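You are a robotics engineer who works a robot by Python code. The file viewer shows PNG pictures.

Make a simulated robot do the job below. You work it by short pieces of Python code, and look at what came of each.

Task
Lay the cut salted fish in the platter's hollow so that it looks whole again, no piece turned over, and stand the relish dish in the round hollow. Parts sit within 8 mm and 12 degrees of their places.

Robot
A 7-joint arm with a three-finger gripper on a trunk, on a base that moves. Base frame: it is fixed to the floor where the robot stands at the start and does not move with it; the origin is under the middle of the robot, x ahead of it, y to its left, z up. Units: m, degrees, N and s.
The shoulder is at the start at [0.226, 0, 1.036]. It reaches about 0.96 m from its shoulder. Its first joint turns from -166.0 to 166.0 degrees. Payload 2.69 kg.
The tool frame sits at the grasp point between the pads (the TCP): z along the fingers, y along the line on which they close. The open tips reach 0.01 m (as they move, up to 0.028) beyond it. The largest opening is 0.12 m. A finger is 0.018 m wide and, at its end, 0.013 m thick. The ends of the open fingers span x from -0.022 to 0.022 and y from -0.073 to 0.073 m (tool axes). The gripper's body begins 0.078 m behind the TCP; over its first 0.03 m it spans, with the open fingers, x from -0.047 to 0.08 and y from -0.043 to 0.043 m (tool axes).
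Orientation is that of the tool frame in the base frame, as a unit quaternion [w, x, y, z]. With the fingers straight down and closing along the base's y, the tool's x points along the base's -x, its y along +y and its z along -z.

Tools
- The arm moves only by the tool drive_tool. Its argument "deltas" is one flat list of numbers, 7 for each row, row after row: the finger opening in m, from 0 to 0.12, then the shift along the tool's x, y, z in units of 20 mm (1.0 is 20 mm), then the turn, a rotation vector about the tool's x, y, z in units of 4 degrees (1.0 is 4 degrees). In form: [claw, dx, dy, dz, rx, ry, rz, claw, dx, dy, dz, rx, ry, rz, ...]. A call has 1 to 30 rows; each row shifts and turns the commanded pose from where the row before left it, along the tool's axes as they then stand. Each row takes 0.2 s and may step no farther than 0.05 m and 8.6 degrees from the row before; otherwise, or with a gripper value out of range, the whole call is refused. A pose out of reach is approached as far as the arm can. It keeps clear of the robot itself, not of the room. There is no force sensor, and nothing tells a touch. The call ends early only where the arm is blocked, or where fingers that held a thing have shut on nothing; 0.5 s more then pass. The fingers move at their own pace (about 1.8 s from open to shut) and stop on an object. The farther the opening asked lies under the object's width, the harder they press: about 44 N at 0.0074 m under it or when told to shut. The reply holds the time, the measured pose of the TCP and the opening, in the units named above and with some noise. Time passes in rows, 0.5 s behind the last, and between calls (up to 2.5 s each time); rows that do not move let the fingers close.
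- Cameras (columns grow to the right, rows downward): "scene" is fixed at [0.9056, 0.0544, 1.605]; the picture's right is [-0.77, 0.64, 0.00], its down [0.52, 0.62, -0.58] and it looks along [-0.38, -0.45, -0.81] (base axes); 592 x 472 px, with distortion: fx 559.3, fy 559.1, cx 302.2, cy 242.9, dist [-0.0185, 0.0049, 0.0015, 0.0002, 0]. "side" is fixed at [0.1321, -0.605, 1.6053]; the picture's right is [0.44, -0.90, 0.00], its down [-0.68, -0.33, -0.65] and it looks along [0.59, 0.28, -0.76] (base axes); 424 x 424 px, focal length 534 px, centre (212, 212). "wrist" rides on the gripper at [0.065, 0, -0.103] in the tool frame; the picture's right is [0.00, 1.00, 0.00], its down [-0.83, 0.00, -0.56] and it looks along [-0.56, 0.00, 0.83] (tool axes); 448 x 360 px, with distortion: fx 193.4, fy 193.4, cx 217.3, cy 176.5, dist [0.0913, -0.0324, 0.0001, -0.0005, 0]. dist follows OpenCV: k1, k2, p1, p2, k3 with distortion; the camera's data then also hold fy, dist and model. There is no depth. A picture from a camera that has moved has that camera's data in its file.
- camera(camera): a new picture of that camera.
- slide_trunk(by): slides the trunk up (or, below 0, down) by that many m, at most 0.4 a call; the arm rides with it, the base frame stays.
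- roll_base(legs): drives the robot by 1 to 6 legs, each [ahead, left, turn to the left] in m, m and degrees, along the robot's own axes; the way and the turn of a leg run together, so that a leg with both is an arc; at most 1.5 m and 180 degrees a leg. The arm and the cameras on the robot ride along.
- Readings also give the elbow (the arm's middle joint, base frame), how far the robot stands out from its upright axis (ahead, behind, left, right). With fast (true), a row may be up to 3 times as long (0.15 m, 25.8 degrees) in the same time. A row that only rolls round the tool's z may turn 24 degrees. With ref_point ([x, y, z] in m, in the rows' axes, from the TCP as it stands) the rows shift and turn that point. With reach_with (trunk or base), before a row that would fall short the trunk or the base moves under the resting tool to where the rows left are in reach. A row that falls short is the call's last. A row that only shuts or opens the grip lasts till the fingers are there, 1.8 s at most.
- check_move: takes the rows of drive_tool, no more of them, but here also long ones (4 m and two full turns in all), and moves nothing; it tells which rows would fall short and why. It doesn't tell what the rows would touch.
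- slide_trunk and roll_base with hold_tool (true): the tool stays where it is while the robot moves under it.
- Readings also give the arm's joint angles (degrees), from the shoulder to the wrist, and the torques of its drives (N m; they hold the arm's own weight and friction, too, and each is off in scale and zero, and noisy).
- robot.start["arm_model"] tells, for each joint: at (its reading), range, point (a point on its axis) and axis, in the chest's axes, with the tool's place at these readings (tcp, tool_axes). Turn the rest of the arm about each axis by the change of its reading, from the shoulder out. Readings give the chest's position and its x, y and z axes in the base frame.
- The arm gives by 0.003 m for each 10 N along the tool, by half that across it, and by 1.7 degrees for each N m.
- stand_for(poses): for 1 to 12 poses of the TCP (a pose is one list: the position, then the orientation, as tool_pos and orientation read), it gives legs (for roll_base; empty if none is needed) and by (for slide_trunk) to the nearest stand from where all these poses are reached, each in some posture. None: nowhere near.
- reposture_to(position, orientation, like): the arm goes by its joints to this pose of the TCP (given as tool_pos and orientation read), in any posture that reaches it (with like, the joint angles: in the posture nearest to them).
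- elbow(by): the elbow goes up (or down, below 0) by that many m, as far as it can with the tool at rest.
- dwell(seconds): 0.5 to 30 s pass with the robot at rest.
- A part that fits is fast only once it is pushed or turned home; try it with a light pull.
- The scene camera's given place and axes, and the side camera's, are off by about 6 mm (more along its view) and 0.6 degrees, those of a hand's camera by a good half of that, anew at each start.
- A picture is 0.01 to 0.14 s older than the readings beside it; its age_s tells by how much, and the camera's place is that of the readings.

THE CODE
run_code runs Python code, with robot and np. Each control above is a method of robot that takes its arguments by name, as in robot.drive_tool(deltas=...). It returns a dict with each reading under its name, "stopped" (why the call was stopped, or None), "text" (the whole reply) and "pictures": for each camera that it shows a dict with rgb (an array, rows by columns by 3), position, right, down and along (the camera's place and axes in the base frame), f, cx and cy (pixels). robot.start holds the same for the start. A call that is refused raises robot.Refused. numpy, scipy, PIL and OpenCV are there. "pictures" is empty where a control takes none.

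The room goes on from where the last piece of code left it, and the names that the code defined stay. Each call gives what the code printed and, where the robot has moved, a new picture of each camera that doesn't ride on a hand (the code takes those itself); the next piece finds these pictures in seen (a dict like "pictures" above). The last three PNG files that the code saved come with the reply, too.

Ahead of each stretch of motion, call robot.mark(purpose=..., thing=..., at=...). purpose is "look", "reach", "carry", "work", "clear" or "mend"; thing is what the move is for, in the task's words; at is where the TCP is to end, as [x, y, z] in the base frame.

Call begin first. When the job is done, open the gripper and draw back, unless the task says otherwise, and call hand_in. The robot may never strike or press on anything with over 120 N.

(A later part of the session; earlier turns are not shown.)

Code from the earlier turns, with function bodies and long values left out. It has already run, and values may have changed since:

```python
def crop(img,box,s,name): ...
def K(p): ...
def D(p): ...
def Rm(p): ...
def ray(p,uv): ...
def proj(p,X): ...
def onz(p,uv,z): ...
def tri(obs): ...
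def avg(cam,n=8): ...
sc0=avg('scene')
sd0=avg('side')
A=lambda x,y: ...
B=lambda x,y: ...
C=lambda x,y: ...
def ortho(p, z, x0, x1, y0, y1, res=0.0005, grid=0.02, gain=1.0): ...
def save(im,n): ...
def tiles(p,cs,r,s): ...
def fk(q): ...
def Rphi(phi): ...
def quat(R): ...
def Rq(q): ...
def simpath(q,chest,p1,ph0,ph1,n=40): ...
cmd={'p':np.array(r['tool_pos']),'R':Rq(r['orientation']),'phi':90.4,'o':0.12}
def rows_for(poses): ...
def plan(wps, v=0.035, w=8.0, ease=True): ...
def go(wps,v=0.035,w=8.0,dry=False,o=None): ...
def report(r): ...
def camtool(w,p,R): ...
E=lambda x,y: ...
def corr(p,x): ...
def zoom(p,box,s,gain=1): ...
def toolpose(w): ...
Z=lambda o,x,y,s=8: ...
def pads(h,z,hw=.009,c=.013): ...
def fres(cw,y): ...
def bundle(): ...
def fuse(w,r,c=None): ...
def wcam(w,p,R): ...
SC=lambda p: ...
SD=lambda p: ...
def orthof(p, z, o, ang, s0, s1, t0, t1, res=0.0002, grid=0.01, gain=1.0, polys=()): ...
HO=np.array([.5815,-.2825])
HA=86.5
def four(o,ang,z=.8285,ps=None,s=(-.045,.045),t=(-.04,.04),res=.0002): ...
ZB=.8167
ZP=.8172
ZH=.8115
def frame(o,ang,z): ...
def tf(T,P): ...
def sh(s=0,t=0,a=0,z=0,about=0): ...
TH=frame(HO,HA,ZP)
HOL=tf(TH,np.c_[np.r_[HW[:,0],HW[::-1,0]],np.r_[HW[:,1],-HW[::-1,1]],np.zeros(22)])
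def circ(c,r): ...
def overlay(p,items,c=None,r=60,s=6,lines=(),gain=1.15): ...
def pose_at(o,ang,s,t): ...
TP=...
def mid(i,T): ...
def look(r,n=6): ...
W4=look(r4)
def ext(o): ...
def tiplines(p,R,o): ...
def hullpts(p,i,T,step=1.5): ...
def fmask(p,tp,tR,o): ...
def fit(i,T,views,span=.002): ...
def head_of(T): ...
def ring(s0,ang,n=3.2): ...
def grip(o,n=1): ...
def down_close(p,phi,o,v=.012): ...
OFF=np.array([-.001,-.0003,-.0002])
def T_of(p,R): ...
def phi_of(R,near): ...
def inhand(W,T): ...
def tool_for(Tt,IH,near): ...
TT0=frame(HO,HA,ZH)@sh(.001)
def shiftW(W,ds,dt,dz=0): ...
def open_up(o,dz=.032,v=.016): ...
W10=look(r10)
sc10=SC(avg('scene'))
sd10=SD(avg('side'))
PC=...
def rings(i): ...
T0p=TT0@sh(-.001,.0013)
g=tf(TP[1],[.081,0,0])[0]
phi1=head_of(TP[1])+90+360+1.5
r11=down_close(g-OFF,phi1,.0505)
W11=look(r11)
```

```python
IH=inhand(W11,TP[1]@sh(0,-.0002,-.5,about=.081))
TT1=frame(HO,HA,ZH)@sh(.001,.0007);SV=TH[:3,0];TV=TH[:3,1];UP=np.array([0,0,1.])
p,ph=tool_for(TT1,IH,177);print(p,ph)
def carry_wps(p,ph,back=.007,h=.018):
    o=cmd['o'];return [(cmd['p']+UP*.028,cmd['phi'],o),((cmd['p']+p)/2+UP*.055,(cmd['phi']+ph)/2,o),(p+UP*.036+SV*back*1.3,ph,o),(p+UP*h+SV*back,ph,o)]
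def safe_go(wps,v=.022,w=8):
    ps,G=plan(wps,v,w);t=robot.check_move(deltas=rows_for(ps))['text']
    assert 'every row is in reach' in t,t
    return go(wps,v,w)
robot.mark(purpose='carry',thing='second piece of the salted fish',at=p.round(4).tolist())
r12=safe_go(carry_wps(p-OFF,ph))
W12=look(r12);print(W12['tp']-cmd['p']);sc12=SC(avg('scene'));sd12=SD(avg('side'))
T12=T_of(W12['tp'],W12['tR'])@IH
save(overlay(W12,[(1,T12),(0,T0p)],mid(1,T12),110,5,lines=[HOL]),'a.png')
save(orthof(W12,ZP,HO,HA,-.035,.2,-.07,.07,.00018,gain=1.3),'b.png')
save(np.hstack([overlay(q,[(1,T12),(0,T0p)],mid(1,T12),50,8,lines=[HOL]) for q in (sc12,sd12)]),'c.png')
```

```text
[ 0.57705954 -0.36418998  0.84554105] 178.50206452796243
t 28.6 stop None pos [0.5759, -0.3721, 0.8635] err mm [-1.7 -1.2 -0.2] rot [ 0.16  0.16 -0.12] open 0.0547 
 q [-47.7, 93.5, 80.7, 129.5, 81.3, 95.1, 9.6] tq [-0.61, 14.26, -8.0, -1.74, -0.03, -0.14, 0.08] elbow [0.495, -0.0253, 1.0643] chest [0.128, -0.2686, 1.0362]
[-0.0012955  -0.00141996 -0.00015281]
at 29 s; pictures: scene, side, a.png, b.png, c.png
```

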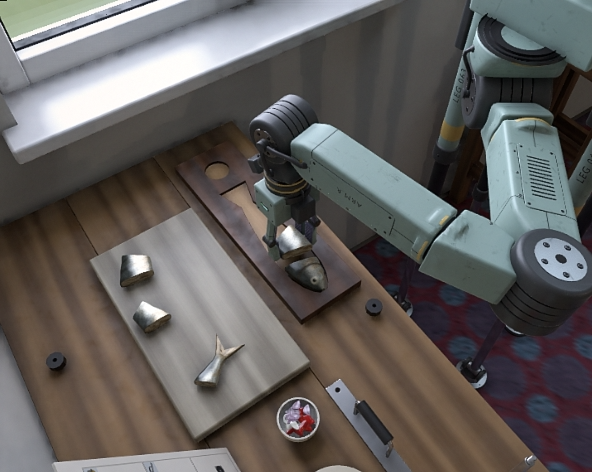

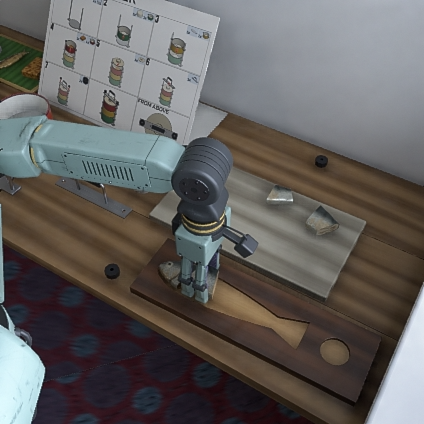

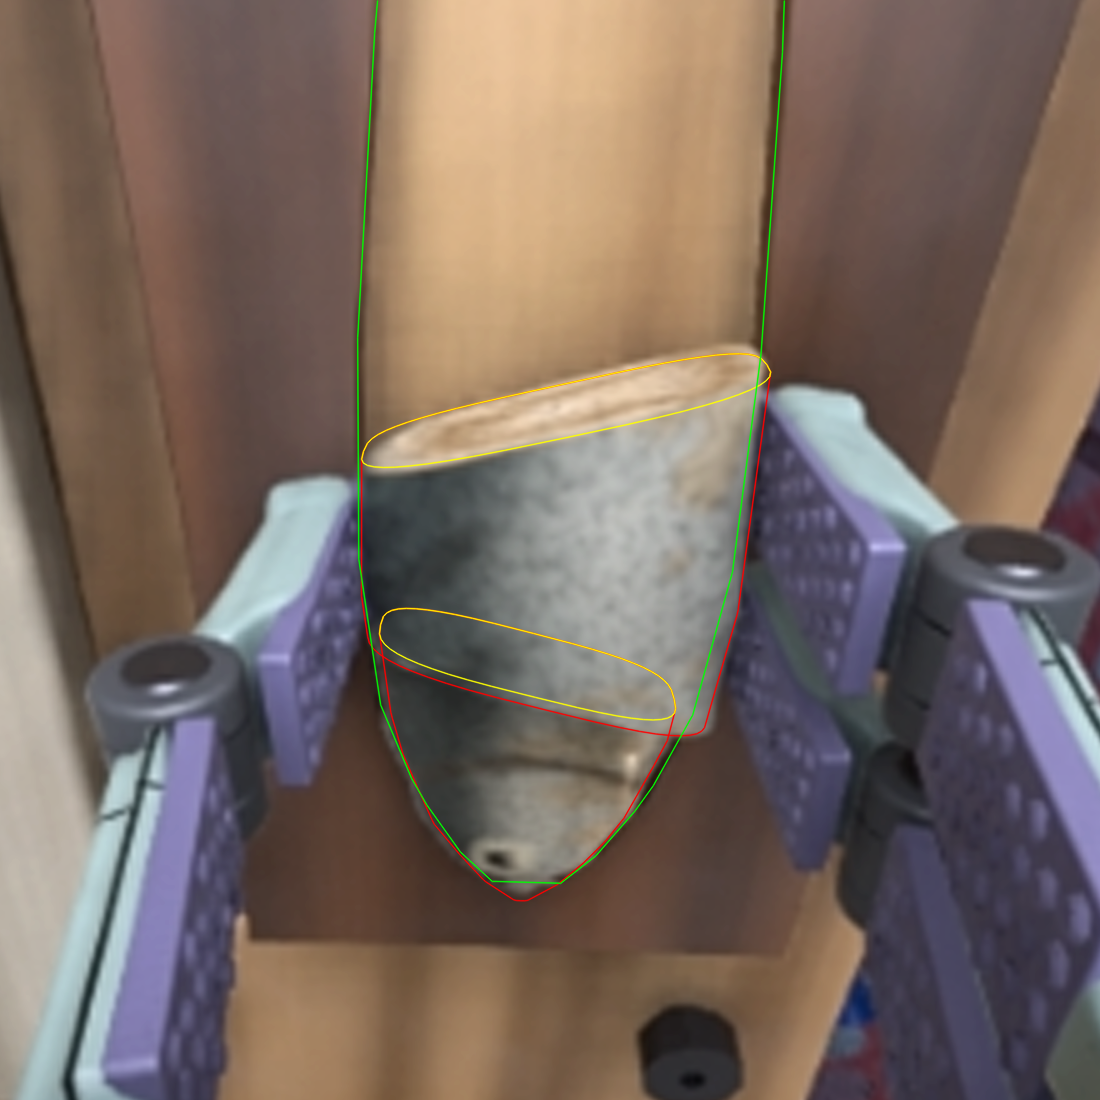

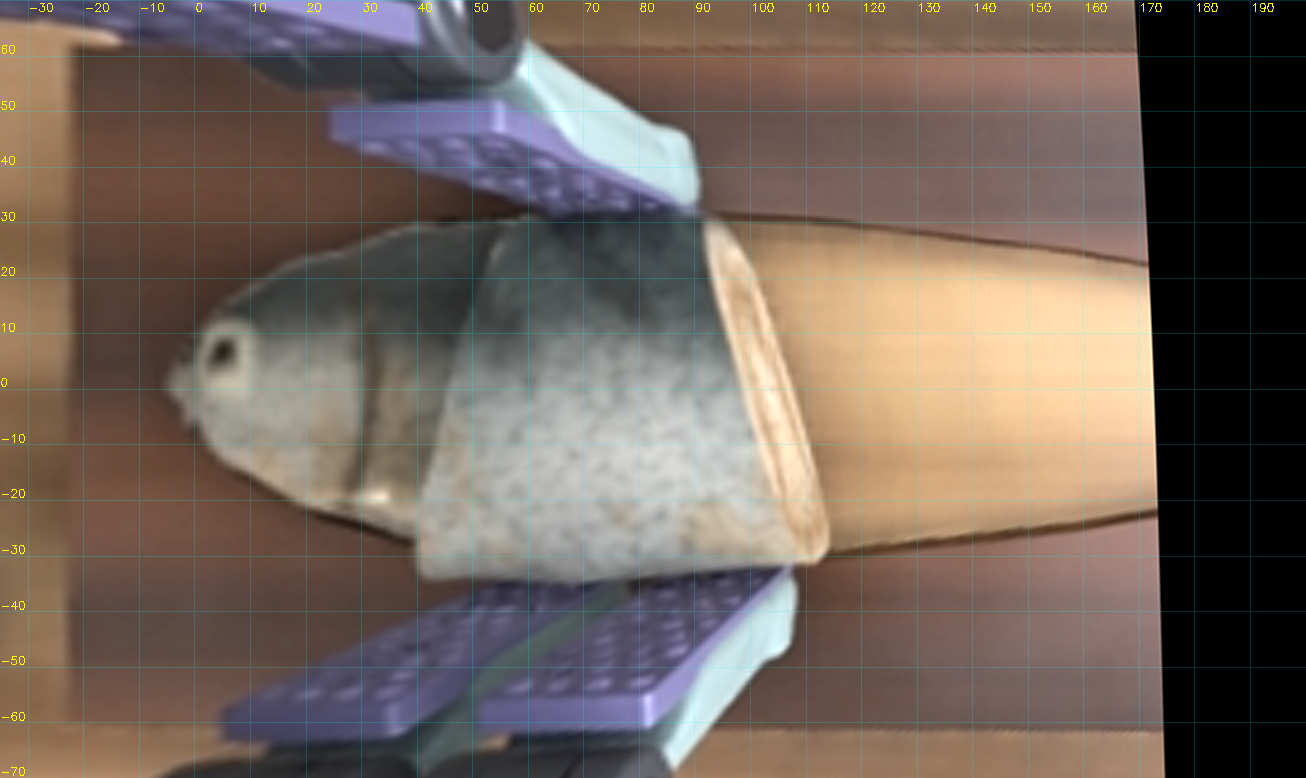

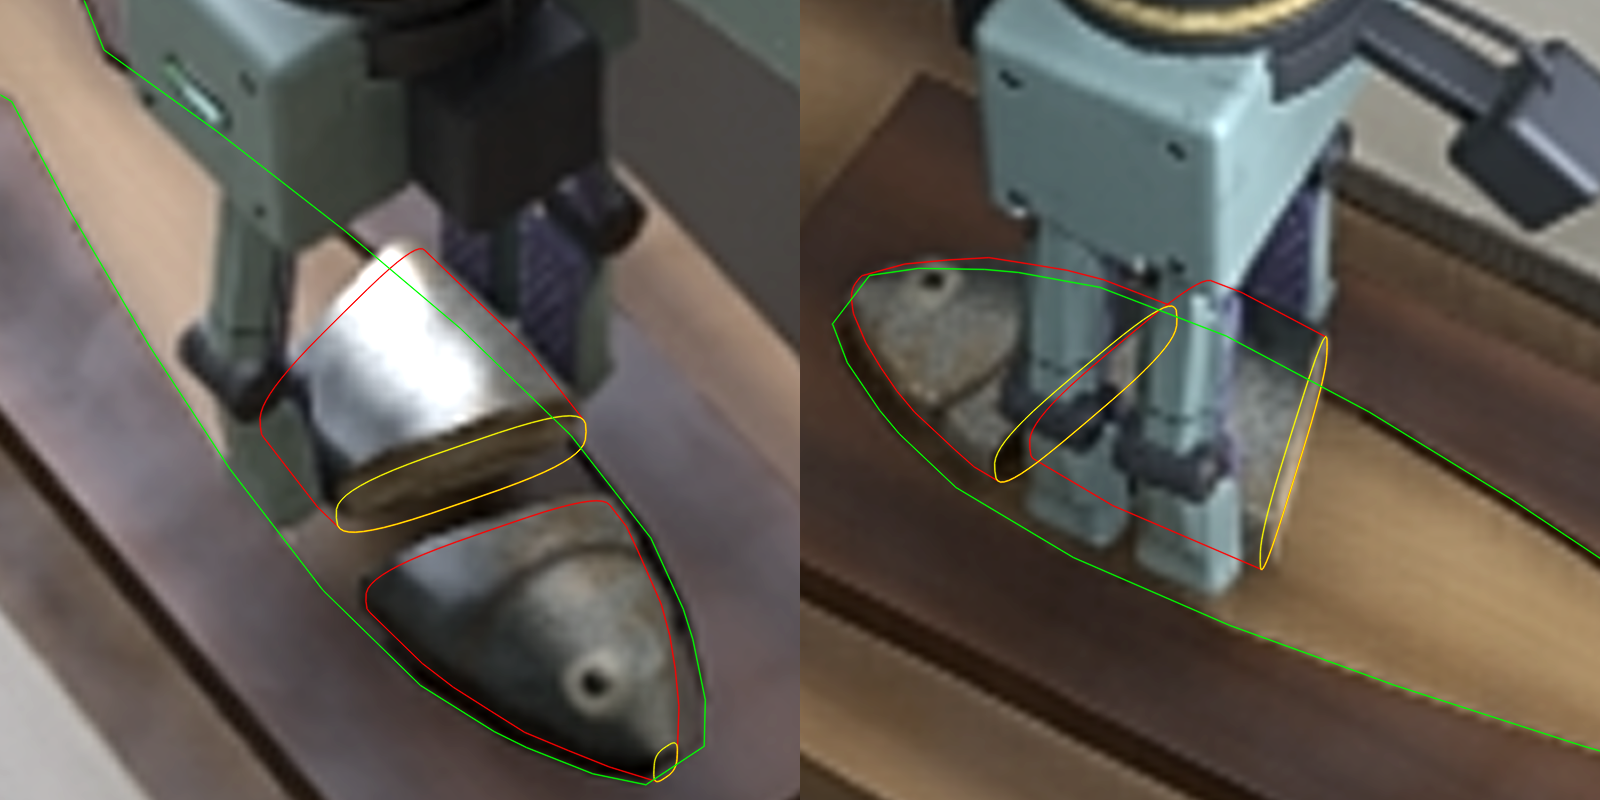

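```python
OFFP=np.array([-.0012,-.0011,0]);o=cmd['o']
r13=go([(p-OFFP+UP*.005+SV*.002,ph,o),(p-OFFP+UP*.0005-SV*.0002,ph,o)],v=.007)
W13=look(r13);print(W13['tp']-cmd['p']);sc13=SC(avg('scene'))
T13=T_of(W13['tp'],W13['tR'])@IH
save(np.hstack([overlay(W13,[],mid(1,T13),100,4),overlay(sc13,[],mid(1,T13),50,8)]),'a.png')
```

```text
t 29.9 stop None pos [0.5767, -0.364, 0.8461] err mm [-1.6 -1.1  0.1] rot [ 0.16  0.16 -0.12] open 0.0547 
 q [-49.4, 92.2, 83.2, 130.4, 83.8, 94.0, 10.6] tq [0.3, 13.99, -8.13, -1.4, 0.0, -0.09, 0.15] elbow [0.4855, -0.0165, 1.0533] chest [0.1279, -0.2686, 1.0362]
[-0.00134283 -0.00041815 -0.00030278]
at 30 s; pictures: scene, side, a.png
```

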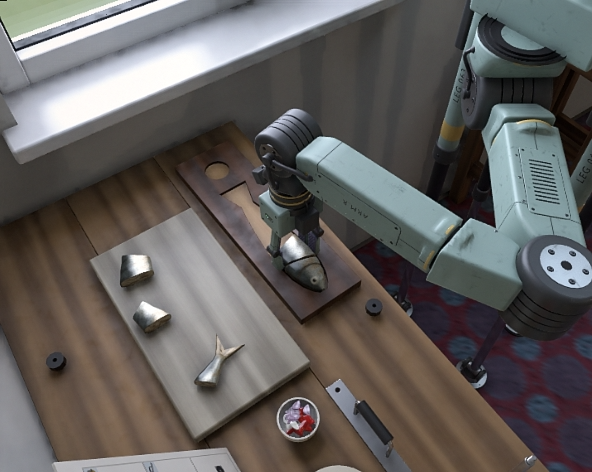

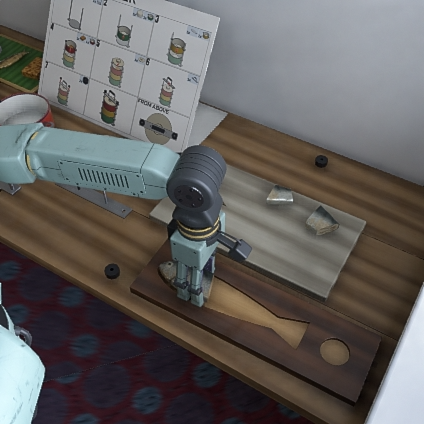

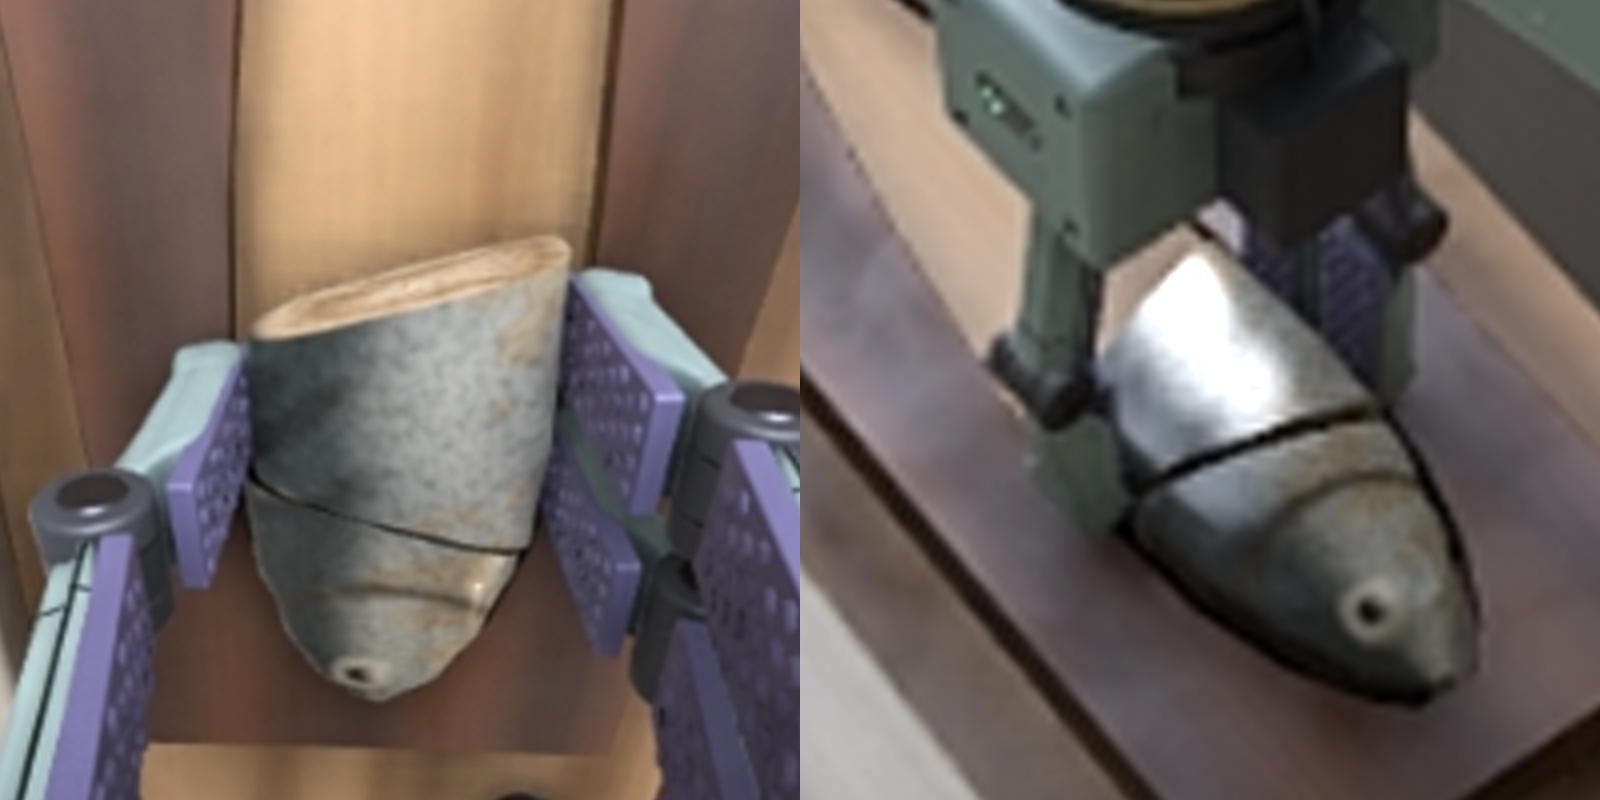

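```python
def grasp_for(i,T,s,phi,tip=.0068):
    c=tf(T,[s,0,0])[0];R=Rphi(phi);(s0,a0),(s1,a1)=PC[i]
    P=np.vstack([ring(s0+(s1-s0)*u,a0+(a1-a0)*u) for u in np.linspace(0,1,60)]);Q=(tf(T,P)-c)@R
    y1=Q[abs(Q[:,0])<.009,1].min();ya=Q[(Q[:,0]>.004)&(Q[:,0]<.022),1].max();yb=Q[(Q[:,0]<-.004)&(Q[:,0]>-.022),1].max();y2=max(ya,yb)
    e=Q[Q[:,1]>y2-.001,0]
    g=c+R[:,1]*(y1+y2)/2;g[2]=ZB+tip+ext(y2-y1);print('grasp',g.round(4),round(phi,1),'width',round(y2-y1,4),'two pads',round(ya,4),round(yb,4),'edge x',e.min().round(4),e.max().round(4));return g,y2-y1
phi2=head_of(TP[2])+96.9;g,wd=grasp_for(2,TP[2],.1245,phi2)
robot.mark(purpose='clear',thing='second piece of the salted fish',at=(cmd['p']+[0,0,.032]).round(4).tolist())
r14=open_up(.076);W14=look(r14)
robot.mark(purpose='reach',thing='third piece of the salted fish',at=g.round(4).tolist())
r15=safe_go([((cmd['p']+g)/2+[0,0,.026],(cmd['phi']+phi2)/2,.076),(g+[0,0,.024]-OFF,phi2,.076)],v=.033)
W15=look(r15);print(W15['tp']-cmd['p']);sc15=SC(avg('scene'));sd15=SD(avg('side'))
save(overlay(W15,[(2,TP[2])],mid(2,TP[2]),80,6),'a.png')
save(np.hstack([overlay(q,[(0,T0p),(1,TT1)],mid(1,TT1)-SV*.025,r_,s_,lines=[HOL]) for q,r_,s_ in ((sc15,40,8),(sd15,40,8),(W14,80,4))]),'b.png')
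```

```text
grasp [ 0.7952 -0.509   0.8508] 160.4 width 0.051 two pads 0.0241 0.0241 edge x -0.0176 0.0124
t 31.6 stop None pos [0.5776, -0.3636, 0.8767] err mm [-0.7 -0.7 -1.3] rot [ 0.16  0.16 -0.12] open 0.0759 
 q [-49.0, 94.5, 78.9, 129.3, 79.4, 96.0, 10.8] tq [0.6, 14.72, -7.93, -2.22, -0.12, 0.03, 0.04] elbow [0.4855, -0.0186, 1.0723] chest [0.1279, -0.2686, 1.0362]
t 34.2 stop None pos [0.7939, -0.5079, 0.8736] err mm [-2.3  0.8 -1.4] rot [ 0.13 -0.19  0.22] open 0.0759 
 q [-13.3, 95.5, 86.1, 73.2, 86.0, 95.4, 49.7] tq [0.59, 22.38, -8.54, -1.21, -0.16, -0.06, 0.12] elbow [0.583, -0.216, 1.074] chest [0.1279, -0.2686, 1.0362]
[-0.00125969  0.00017422 -0.0008466 ]
at 34 s; pictures: scene, side, a.png, b.png
```

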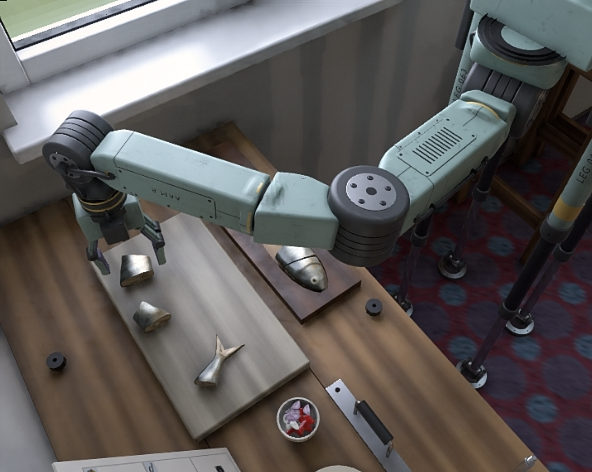

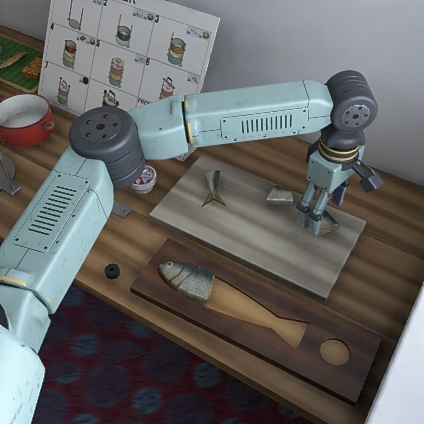

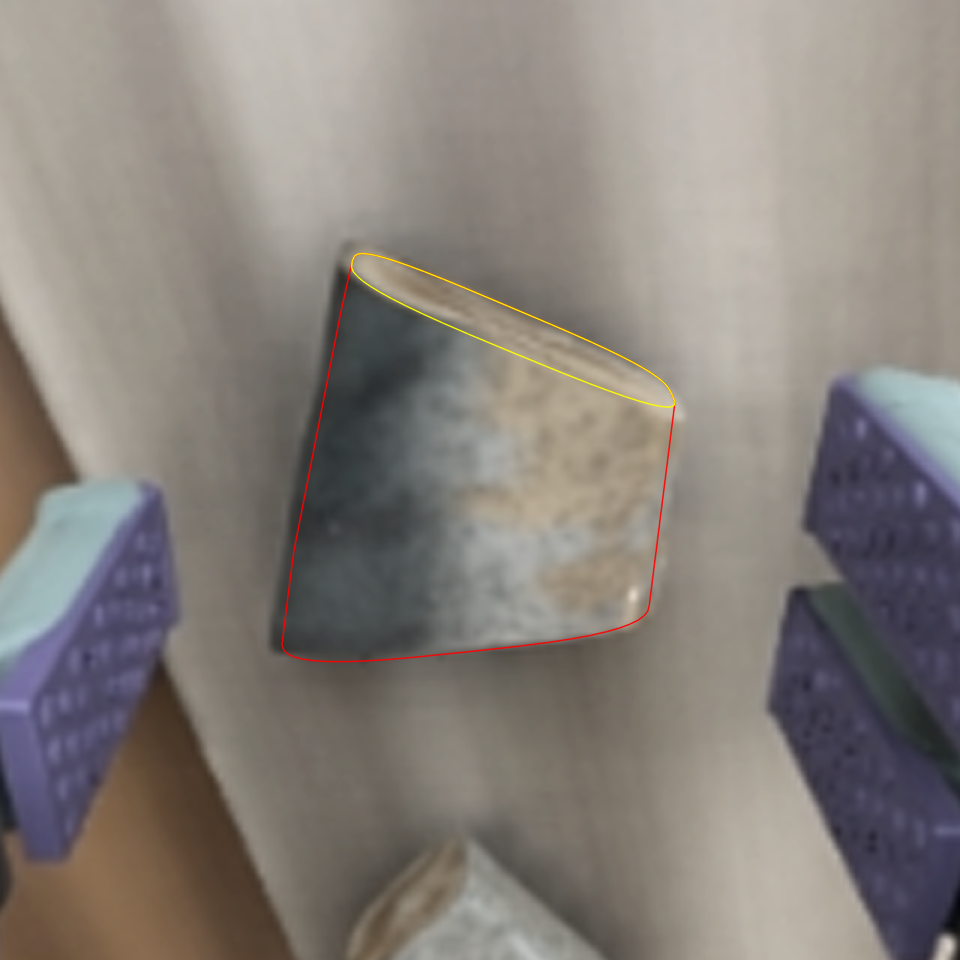

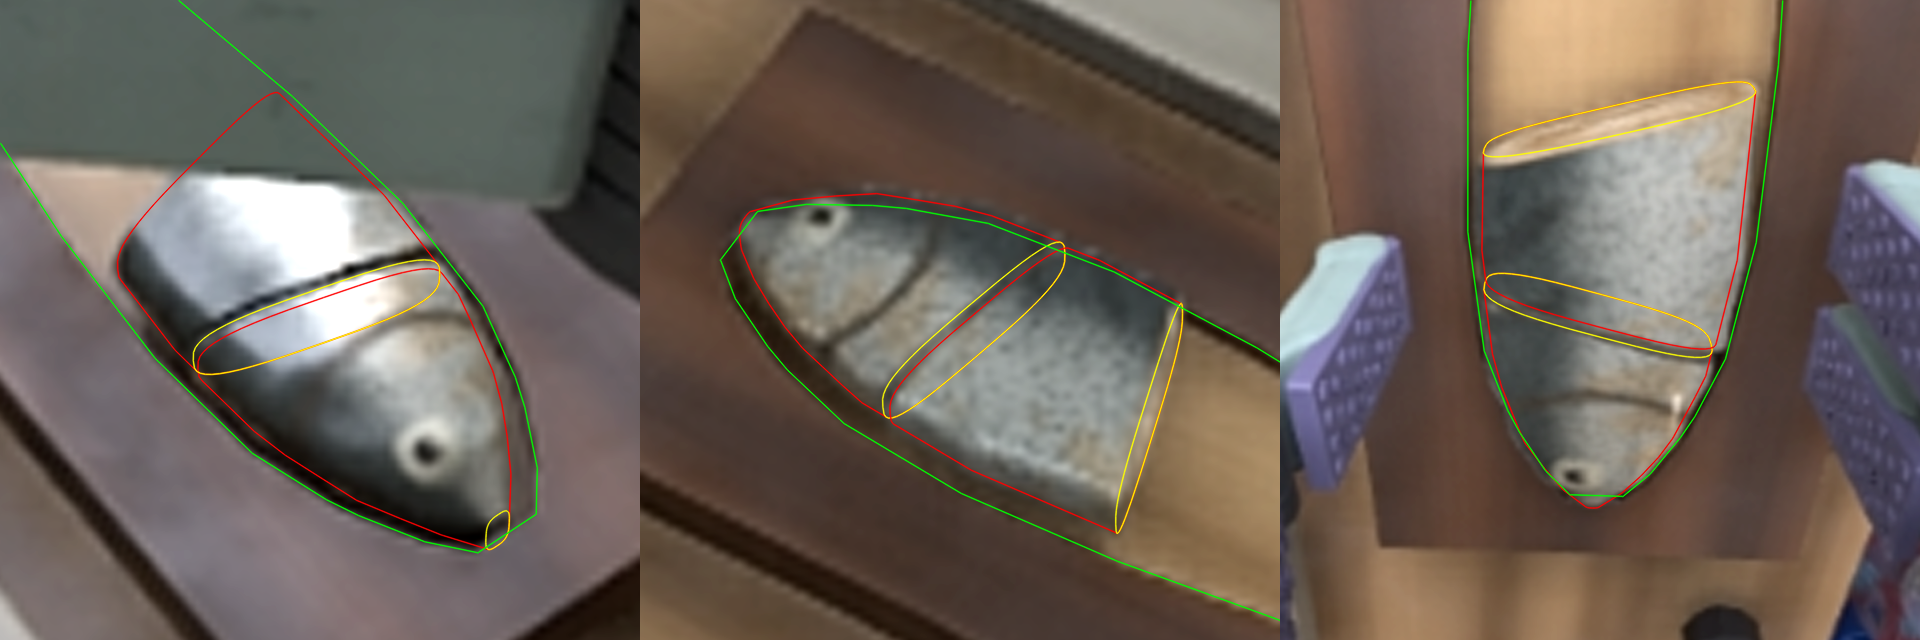

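```python
WS=np.array([(0,3),(9,10.8),(24,19.3),(45,26),(74,28.4),(110,26.7),(147,22.3),(187,15.3),(223,8),(234,7.5)])/1000
HS=np.array([(0,12),(9,17),(24,20.5),(45,22),(110,22),(147,21),(190,18.5),(234,10)])/1000
RG=[np.vstack(rings(i)) for i in range(5)]
TP[2]=TP[2]@sh(0,.0003);g,wd=grasp_for(2,TP[2],.1245,phi2)
r16=down_close(g-OFF,phi2,.047)
W16=look(r16);print(W16['tp']-cmd['p'])
save(overlay(W16,[(2,TP[2])],mid(2,TP[2]),70,7),'a.png')
```

```text
grasp [ 0.7954 -0.5091  0.8507] 160.4 width 0.0525 two pads 0.0248 0.0248 edge x -0.0175 0.0121
t 36.6 stop None pos [0.7946, -0.5082, 0.8509] err mm [-1.8  0.6 -0. ] rot [ 0.23 -0.12  0.22] open 0.0507 
 q [-13.5, 93.9, 87.4, 73.7, 87.1, 93.8, 49.5] tq [-0.24, 22.71, -8.64, -1.13, -0.04, -0.07, 0.09] elbow [0.5831, -0.2174, 1.0621] chest [0.1279, -0.2686, 1.0362]
[-1.30212712e-03  4.41860818e-04 -8.31326304e-05]
at 37 s; pictures: scene, side, a.png
```

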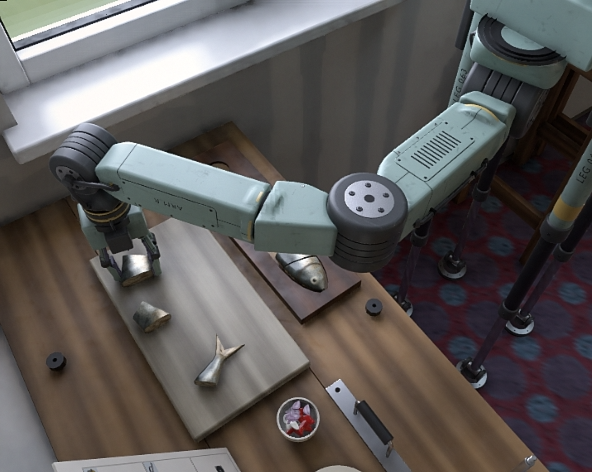

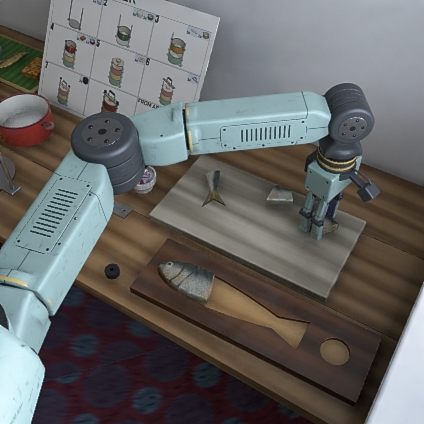

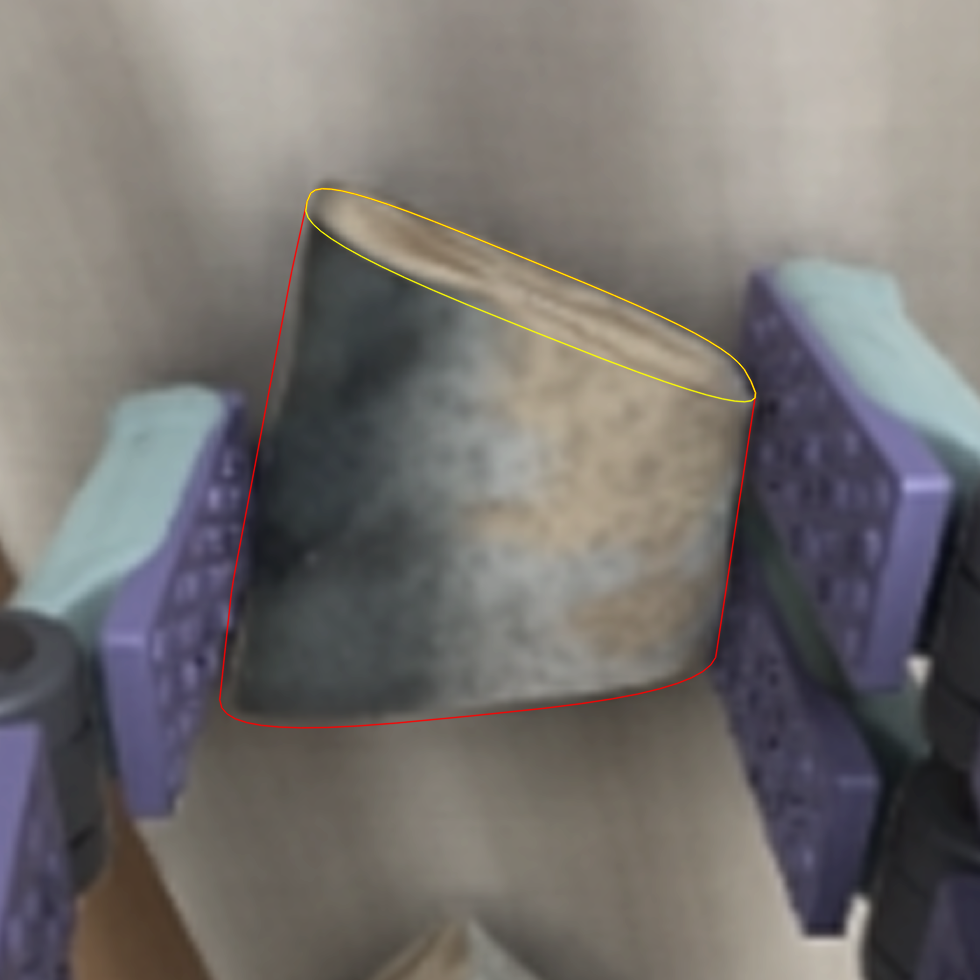

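```python
IH=inhand(W16,TP[2]@sh(.0005,-.0006))
TT2=frame(HO,HA,ZH)@sh(.0006,.0007)
p,ph=tool_for(TT2,IH,180);print(p,ph)
robot.mark(purpose='carry',thing='third piece of the salted fish',at=p.round(4).tolist())
r17=safe_go(carry_wps(p-OFFP,ph,back=.009))
W17=look(r17);print(W17['tp']-cmd['p']);sc17=SC(avg('scene'));sd17=SD(avg('side'))
T17=T_of(W17['tp'],W17['tR'])@IH
save(overlay(W17,[(2,T17),(1,TT1),(0,T0p)],mid(2,T17),110,5,lines=[HOL]),'a.png')
save(orthof(W17,ZP,HO,HA,-.035,.24,-.07,.07,.0002,gain=1.3),'b.png')
save(np.hstack([overlay(q,[(2,T17),(1,TT1)],mid(2,T17),50,8,lines=[HOL]) for q in (sc17,sd17)]),'c.png')
```

```text
[ 0.57602709 -0.4062987   0.84563551] 183.56299809562833
t 40.1 stop None pos [0.5758, -0.4121, 0.864] err mm [-0.9  2.1  0.4] rot [-0.09  0.24 -0.24] open 0.0507 
 q [-40.9, 94.7, 81.7, 127.2, 81.0, 93.6, 0.1] tq [0.57, 14.56, -8.28, -1.26, -0.06, -0.1, 0.06] elbow [0.5209, -0.0554, 1.073] chest [0.128, -0.2686, 1.0367]
[-0.00096318  0.0002197   0.00051089]
at 40 s; pictures: scene, side, a.png, b.png, c.png
```

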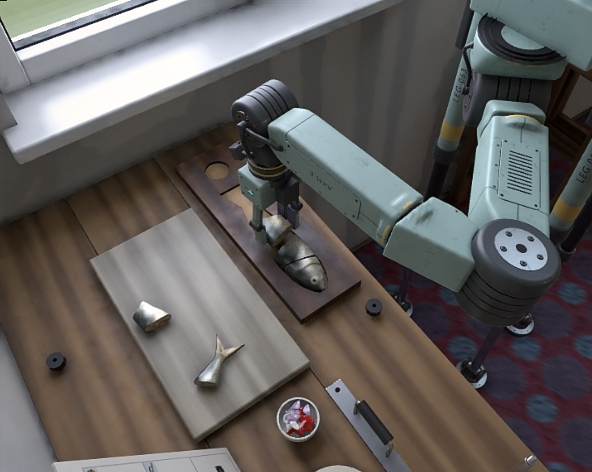

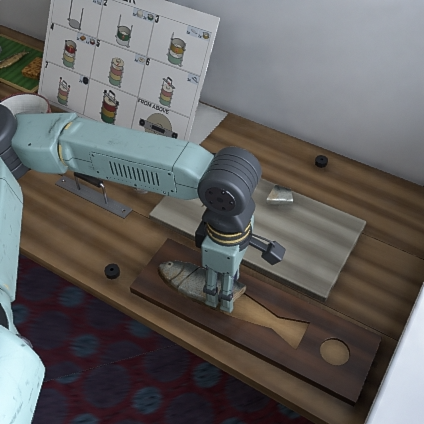

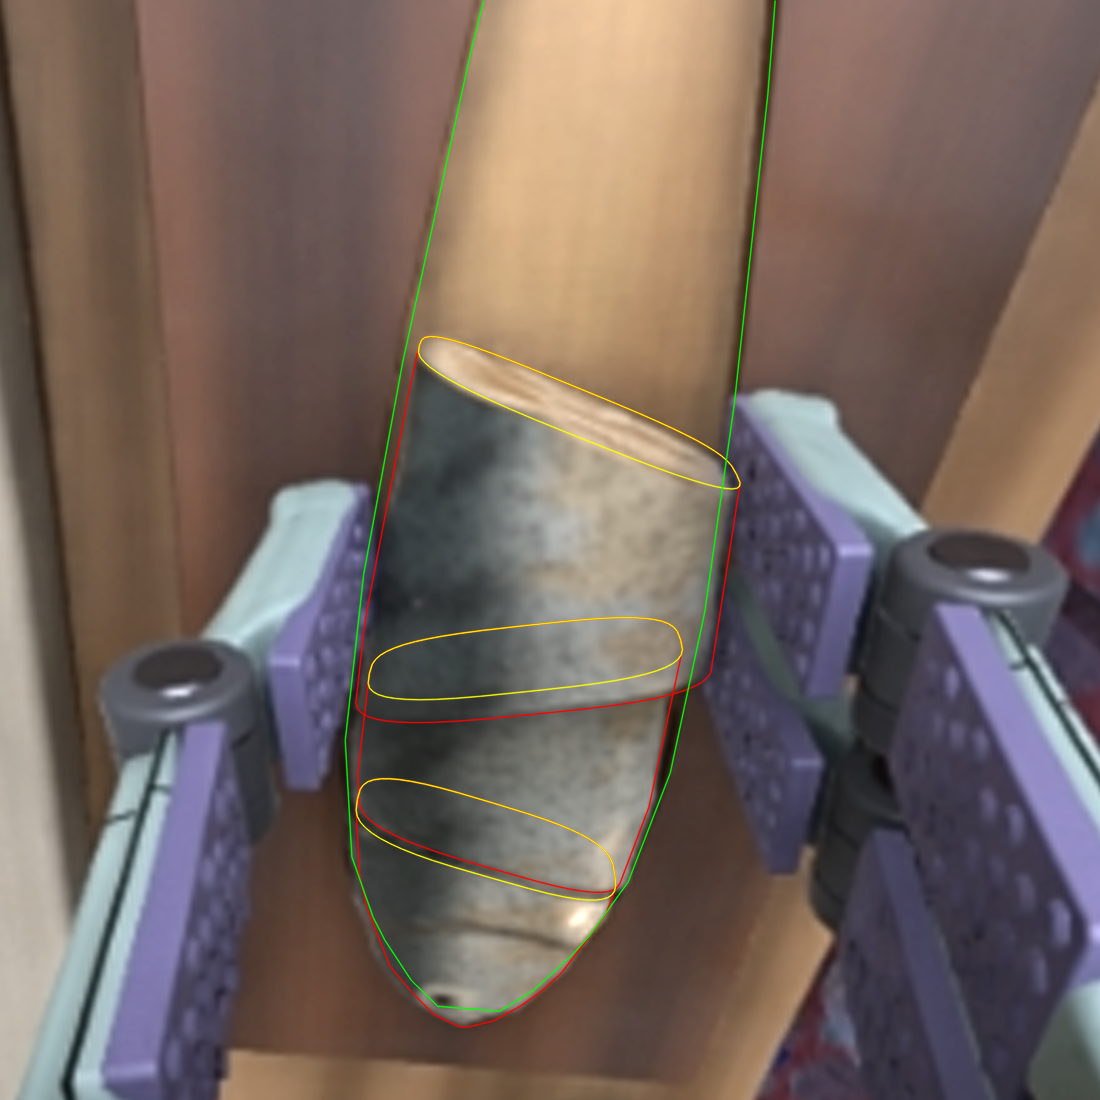

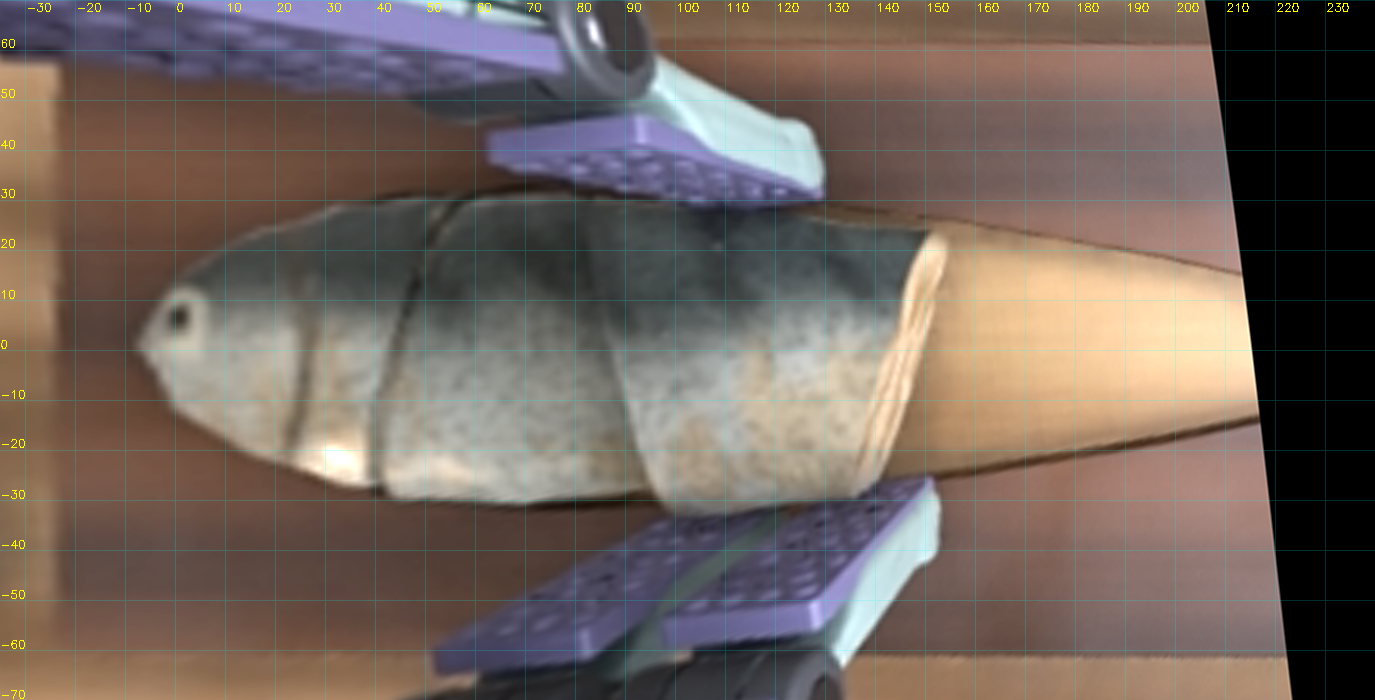

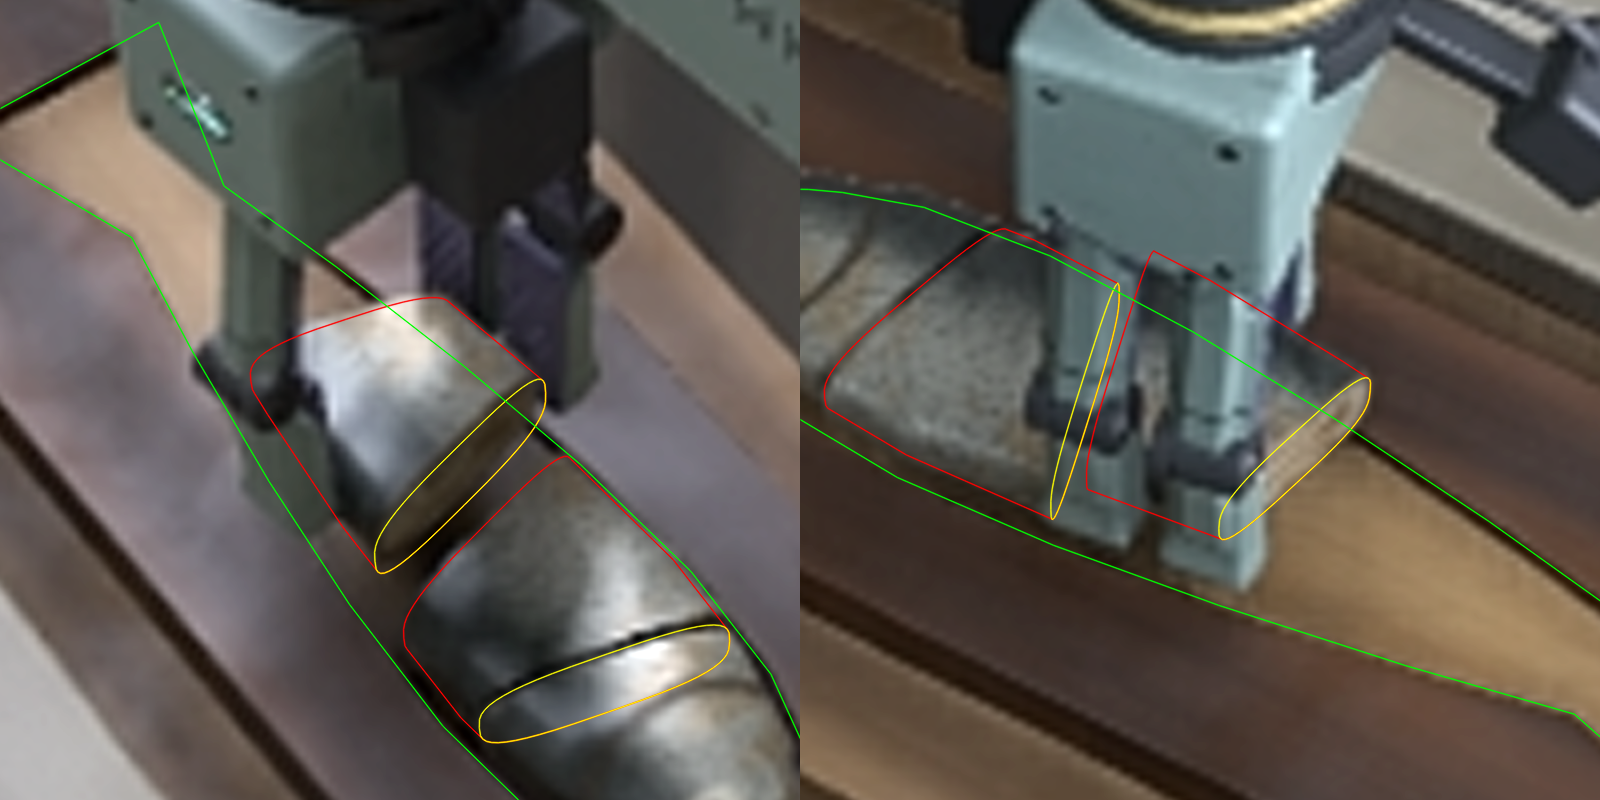

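```python
OFFP=np.array([-.0013,-.0008,0]);o=cmd['o']
r18=go([(p-OFFP+UP*.004+SV*.004,ph,o),(p-OFFP+UP*.0004-SV*.0002,ph,o)],v=.007)
W18=look(r18);print(W18['tp']-cmd['p']);sc18=SC(avg('scene'))
T18=T_of(W18['tp'],W18['tR'])@IH
save(np.hstack([overlay(W18,[],mid(2,T18),100,4),overlay(sc18,[],mid(2,T18),50,8,gain=1.5)]),'a.png')
```

```text
t 41.3 stop None pos [0.5756, -0.4052, 0.8464] err mm [-1.7  0.1  0.4] rot [-0.01  0.16 -0.24] open 0.0507 
 q [-42.4, 93.6, 83.9, 128.2, 83.3, 92.5, 0.9] tq [-0.66, 14.62, -8.34, -0.95, -0.18, -0.04, 0.1] elbow [0.5134, -0.0464, 1.0636] chest [0.128, -0.2686, 1.0367]
[-0.0013079   0.00013657  0.00046723]
at 41 s; pictures: scene, side, a.png
```

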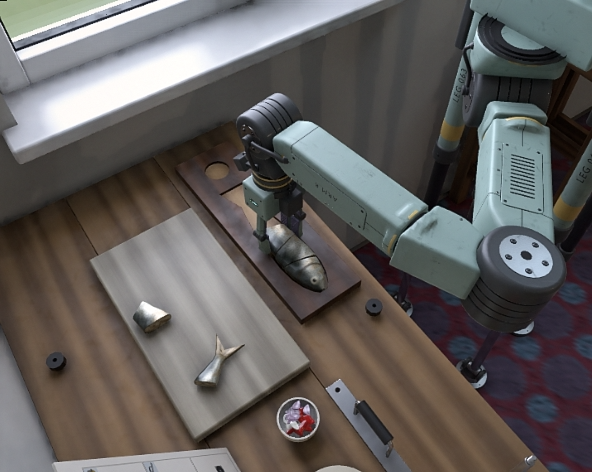

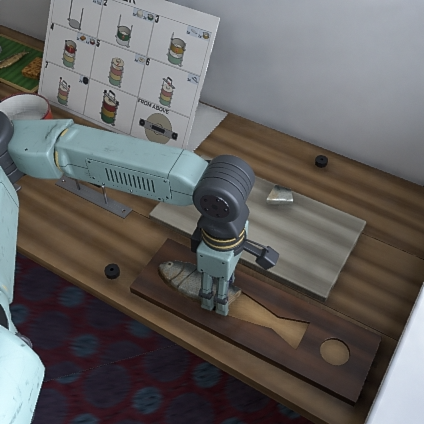

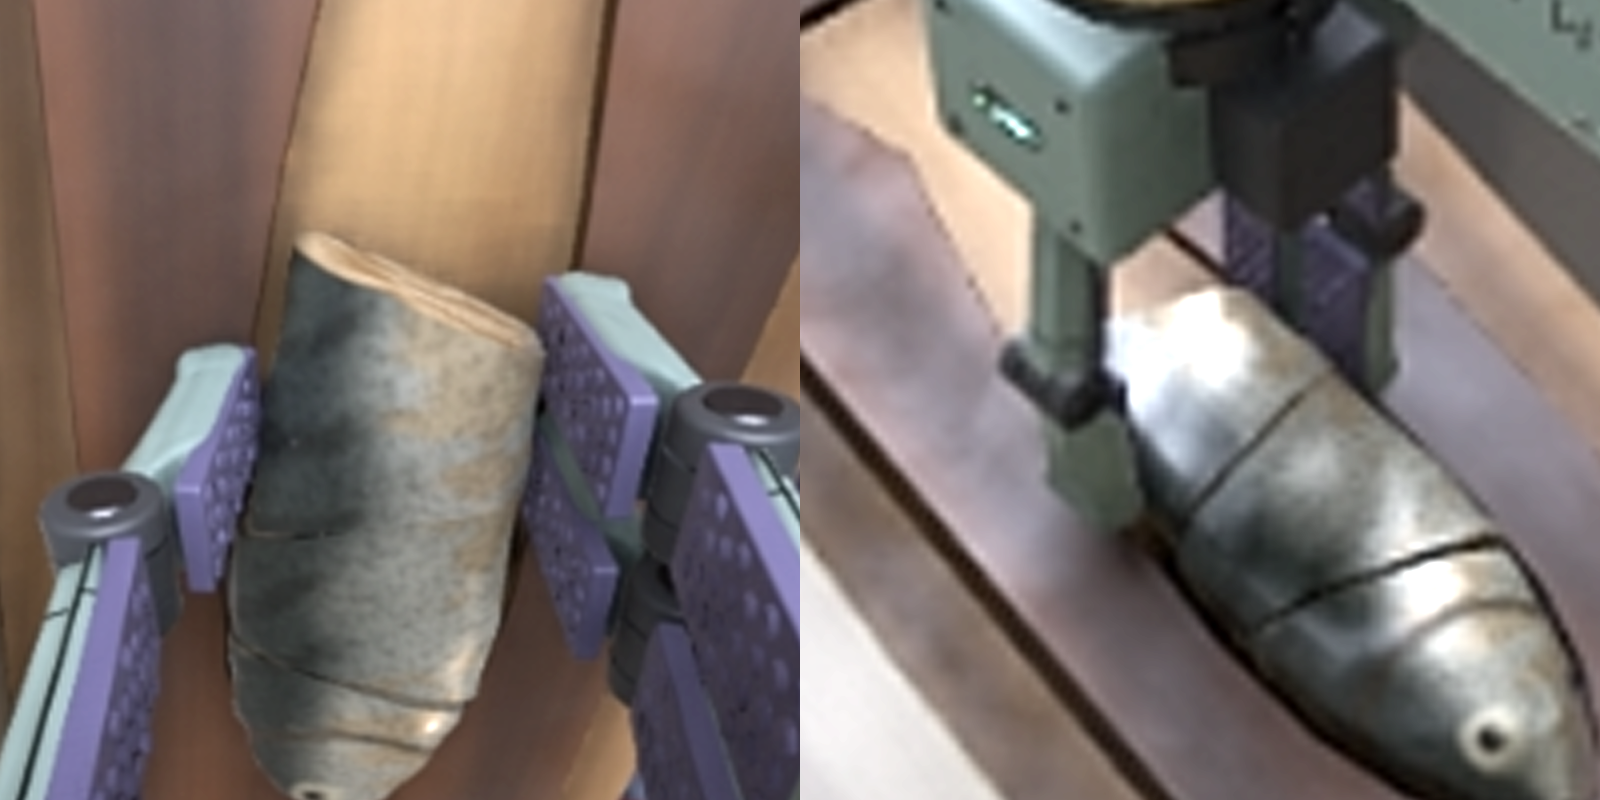

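```python
phi3=head_of(TP[3])+99.9;g,wd=grasp_for(3,TP[3],.169,phi3)
robot.mark(purpose='clear',thing='third piece of the salted fish',at=(cmd['p']+[0,0,.032]).round(4).tolist())
r19=open_up(.070);W19=look(r19)
robot.mark(purpose='reach',thing='fourth piece of the salted fish',at=g.round(4).tolist())
r20=safe_go([((cmd['p']+g)/2+[0,0,.024],(cmd['phi']+phi3)/2,.070),(g+[0,0,.024]-OFF,phi3,.070)],v=.033)
W20=look(r20);print(W20['tp']-cmd['p']);sc20=SC(avg('scene'));sd20=SD(avg('side'))
save(overlay(W20,[(3,TP[3])],mid(3,TP[3]),70,7),'a.png')
save(np.hstack([overlay(q,[(0,T0p),(1,TT1),(2,TT2)],mid(1,TT1),r_,s_,lines=[HOL]) for q,r_,s_ in ((sd20,50,8),(W19,100,4))]),'b.png')
```

```text
grasp [ 0.8284 -0.4193  0.8514] 201.9 width 0.0406 two pads 0.0182 0.0182 edge x -0.0319 0.0205
t 43.1 stop None pos [0.5762, -0.4059, 0.8787] err mm [-1.1 -0.6  0.7] rot [-0.09  0.24  0.33] open 0.0696 
 q [-42.1, 95.9, 79.8, 127.0, 79.0, 94.5, 0.8] tq [-0.51, 14.18, -8.45, -1.38, -0.08, -0.04, 0.12] elbow [0.5167, -0.0518, 1.0807] chest [0.1279, -0.2686, 1.0367]
t 45.3 stop None pos [0.8288, -0.4193, 0.8781] err mm [-0.6 -0.3  2.5] rot [ 0.41 -0.   -0.04] open 0.0696 
 q [-21.4, 96.4, 86.7, 71.8, 85.1, 95.4, 17.7] tq [-0.62, 23.41, -8.52, -0.68, 0.03, -0.09, 0.11] elbow [0.5746, -0.1681, 1.0795] chest [0.128, -0.2686, 1.0363]
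[-0.00067493 -0.00043282  0.00138265]
at 45 s; pictures: scene, side, a.png, b.png
```

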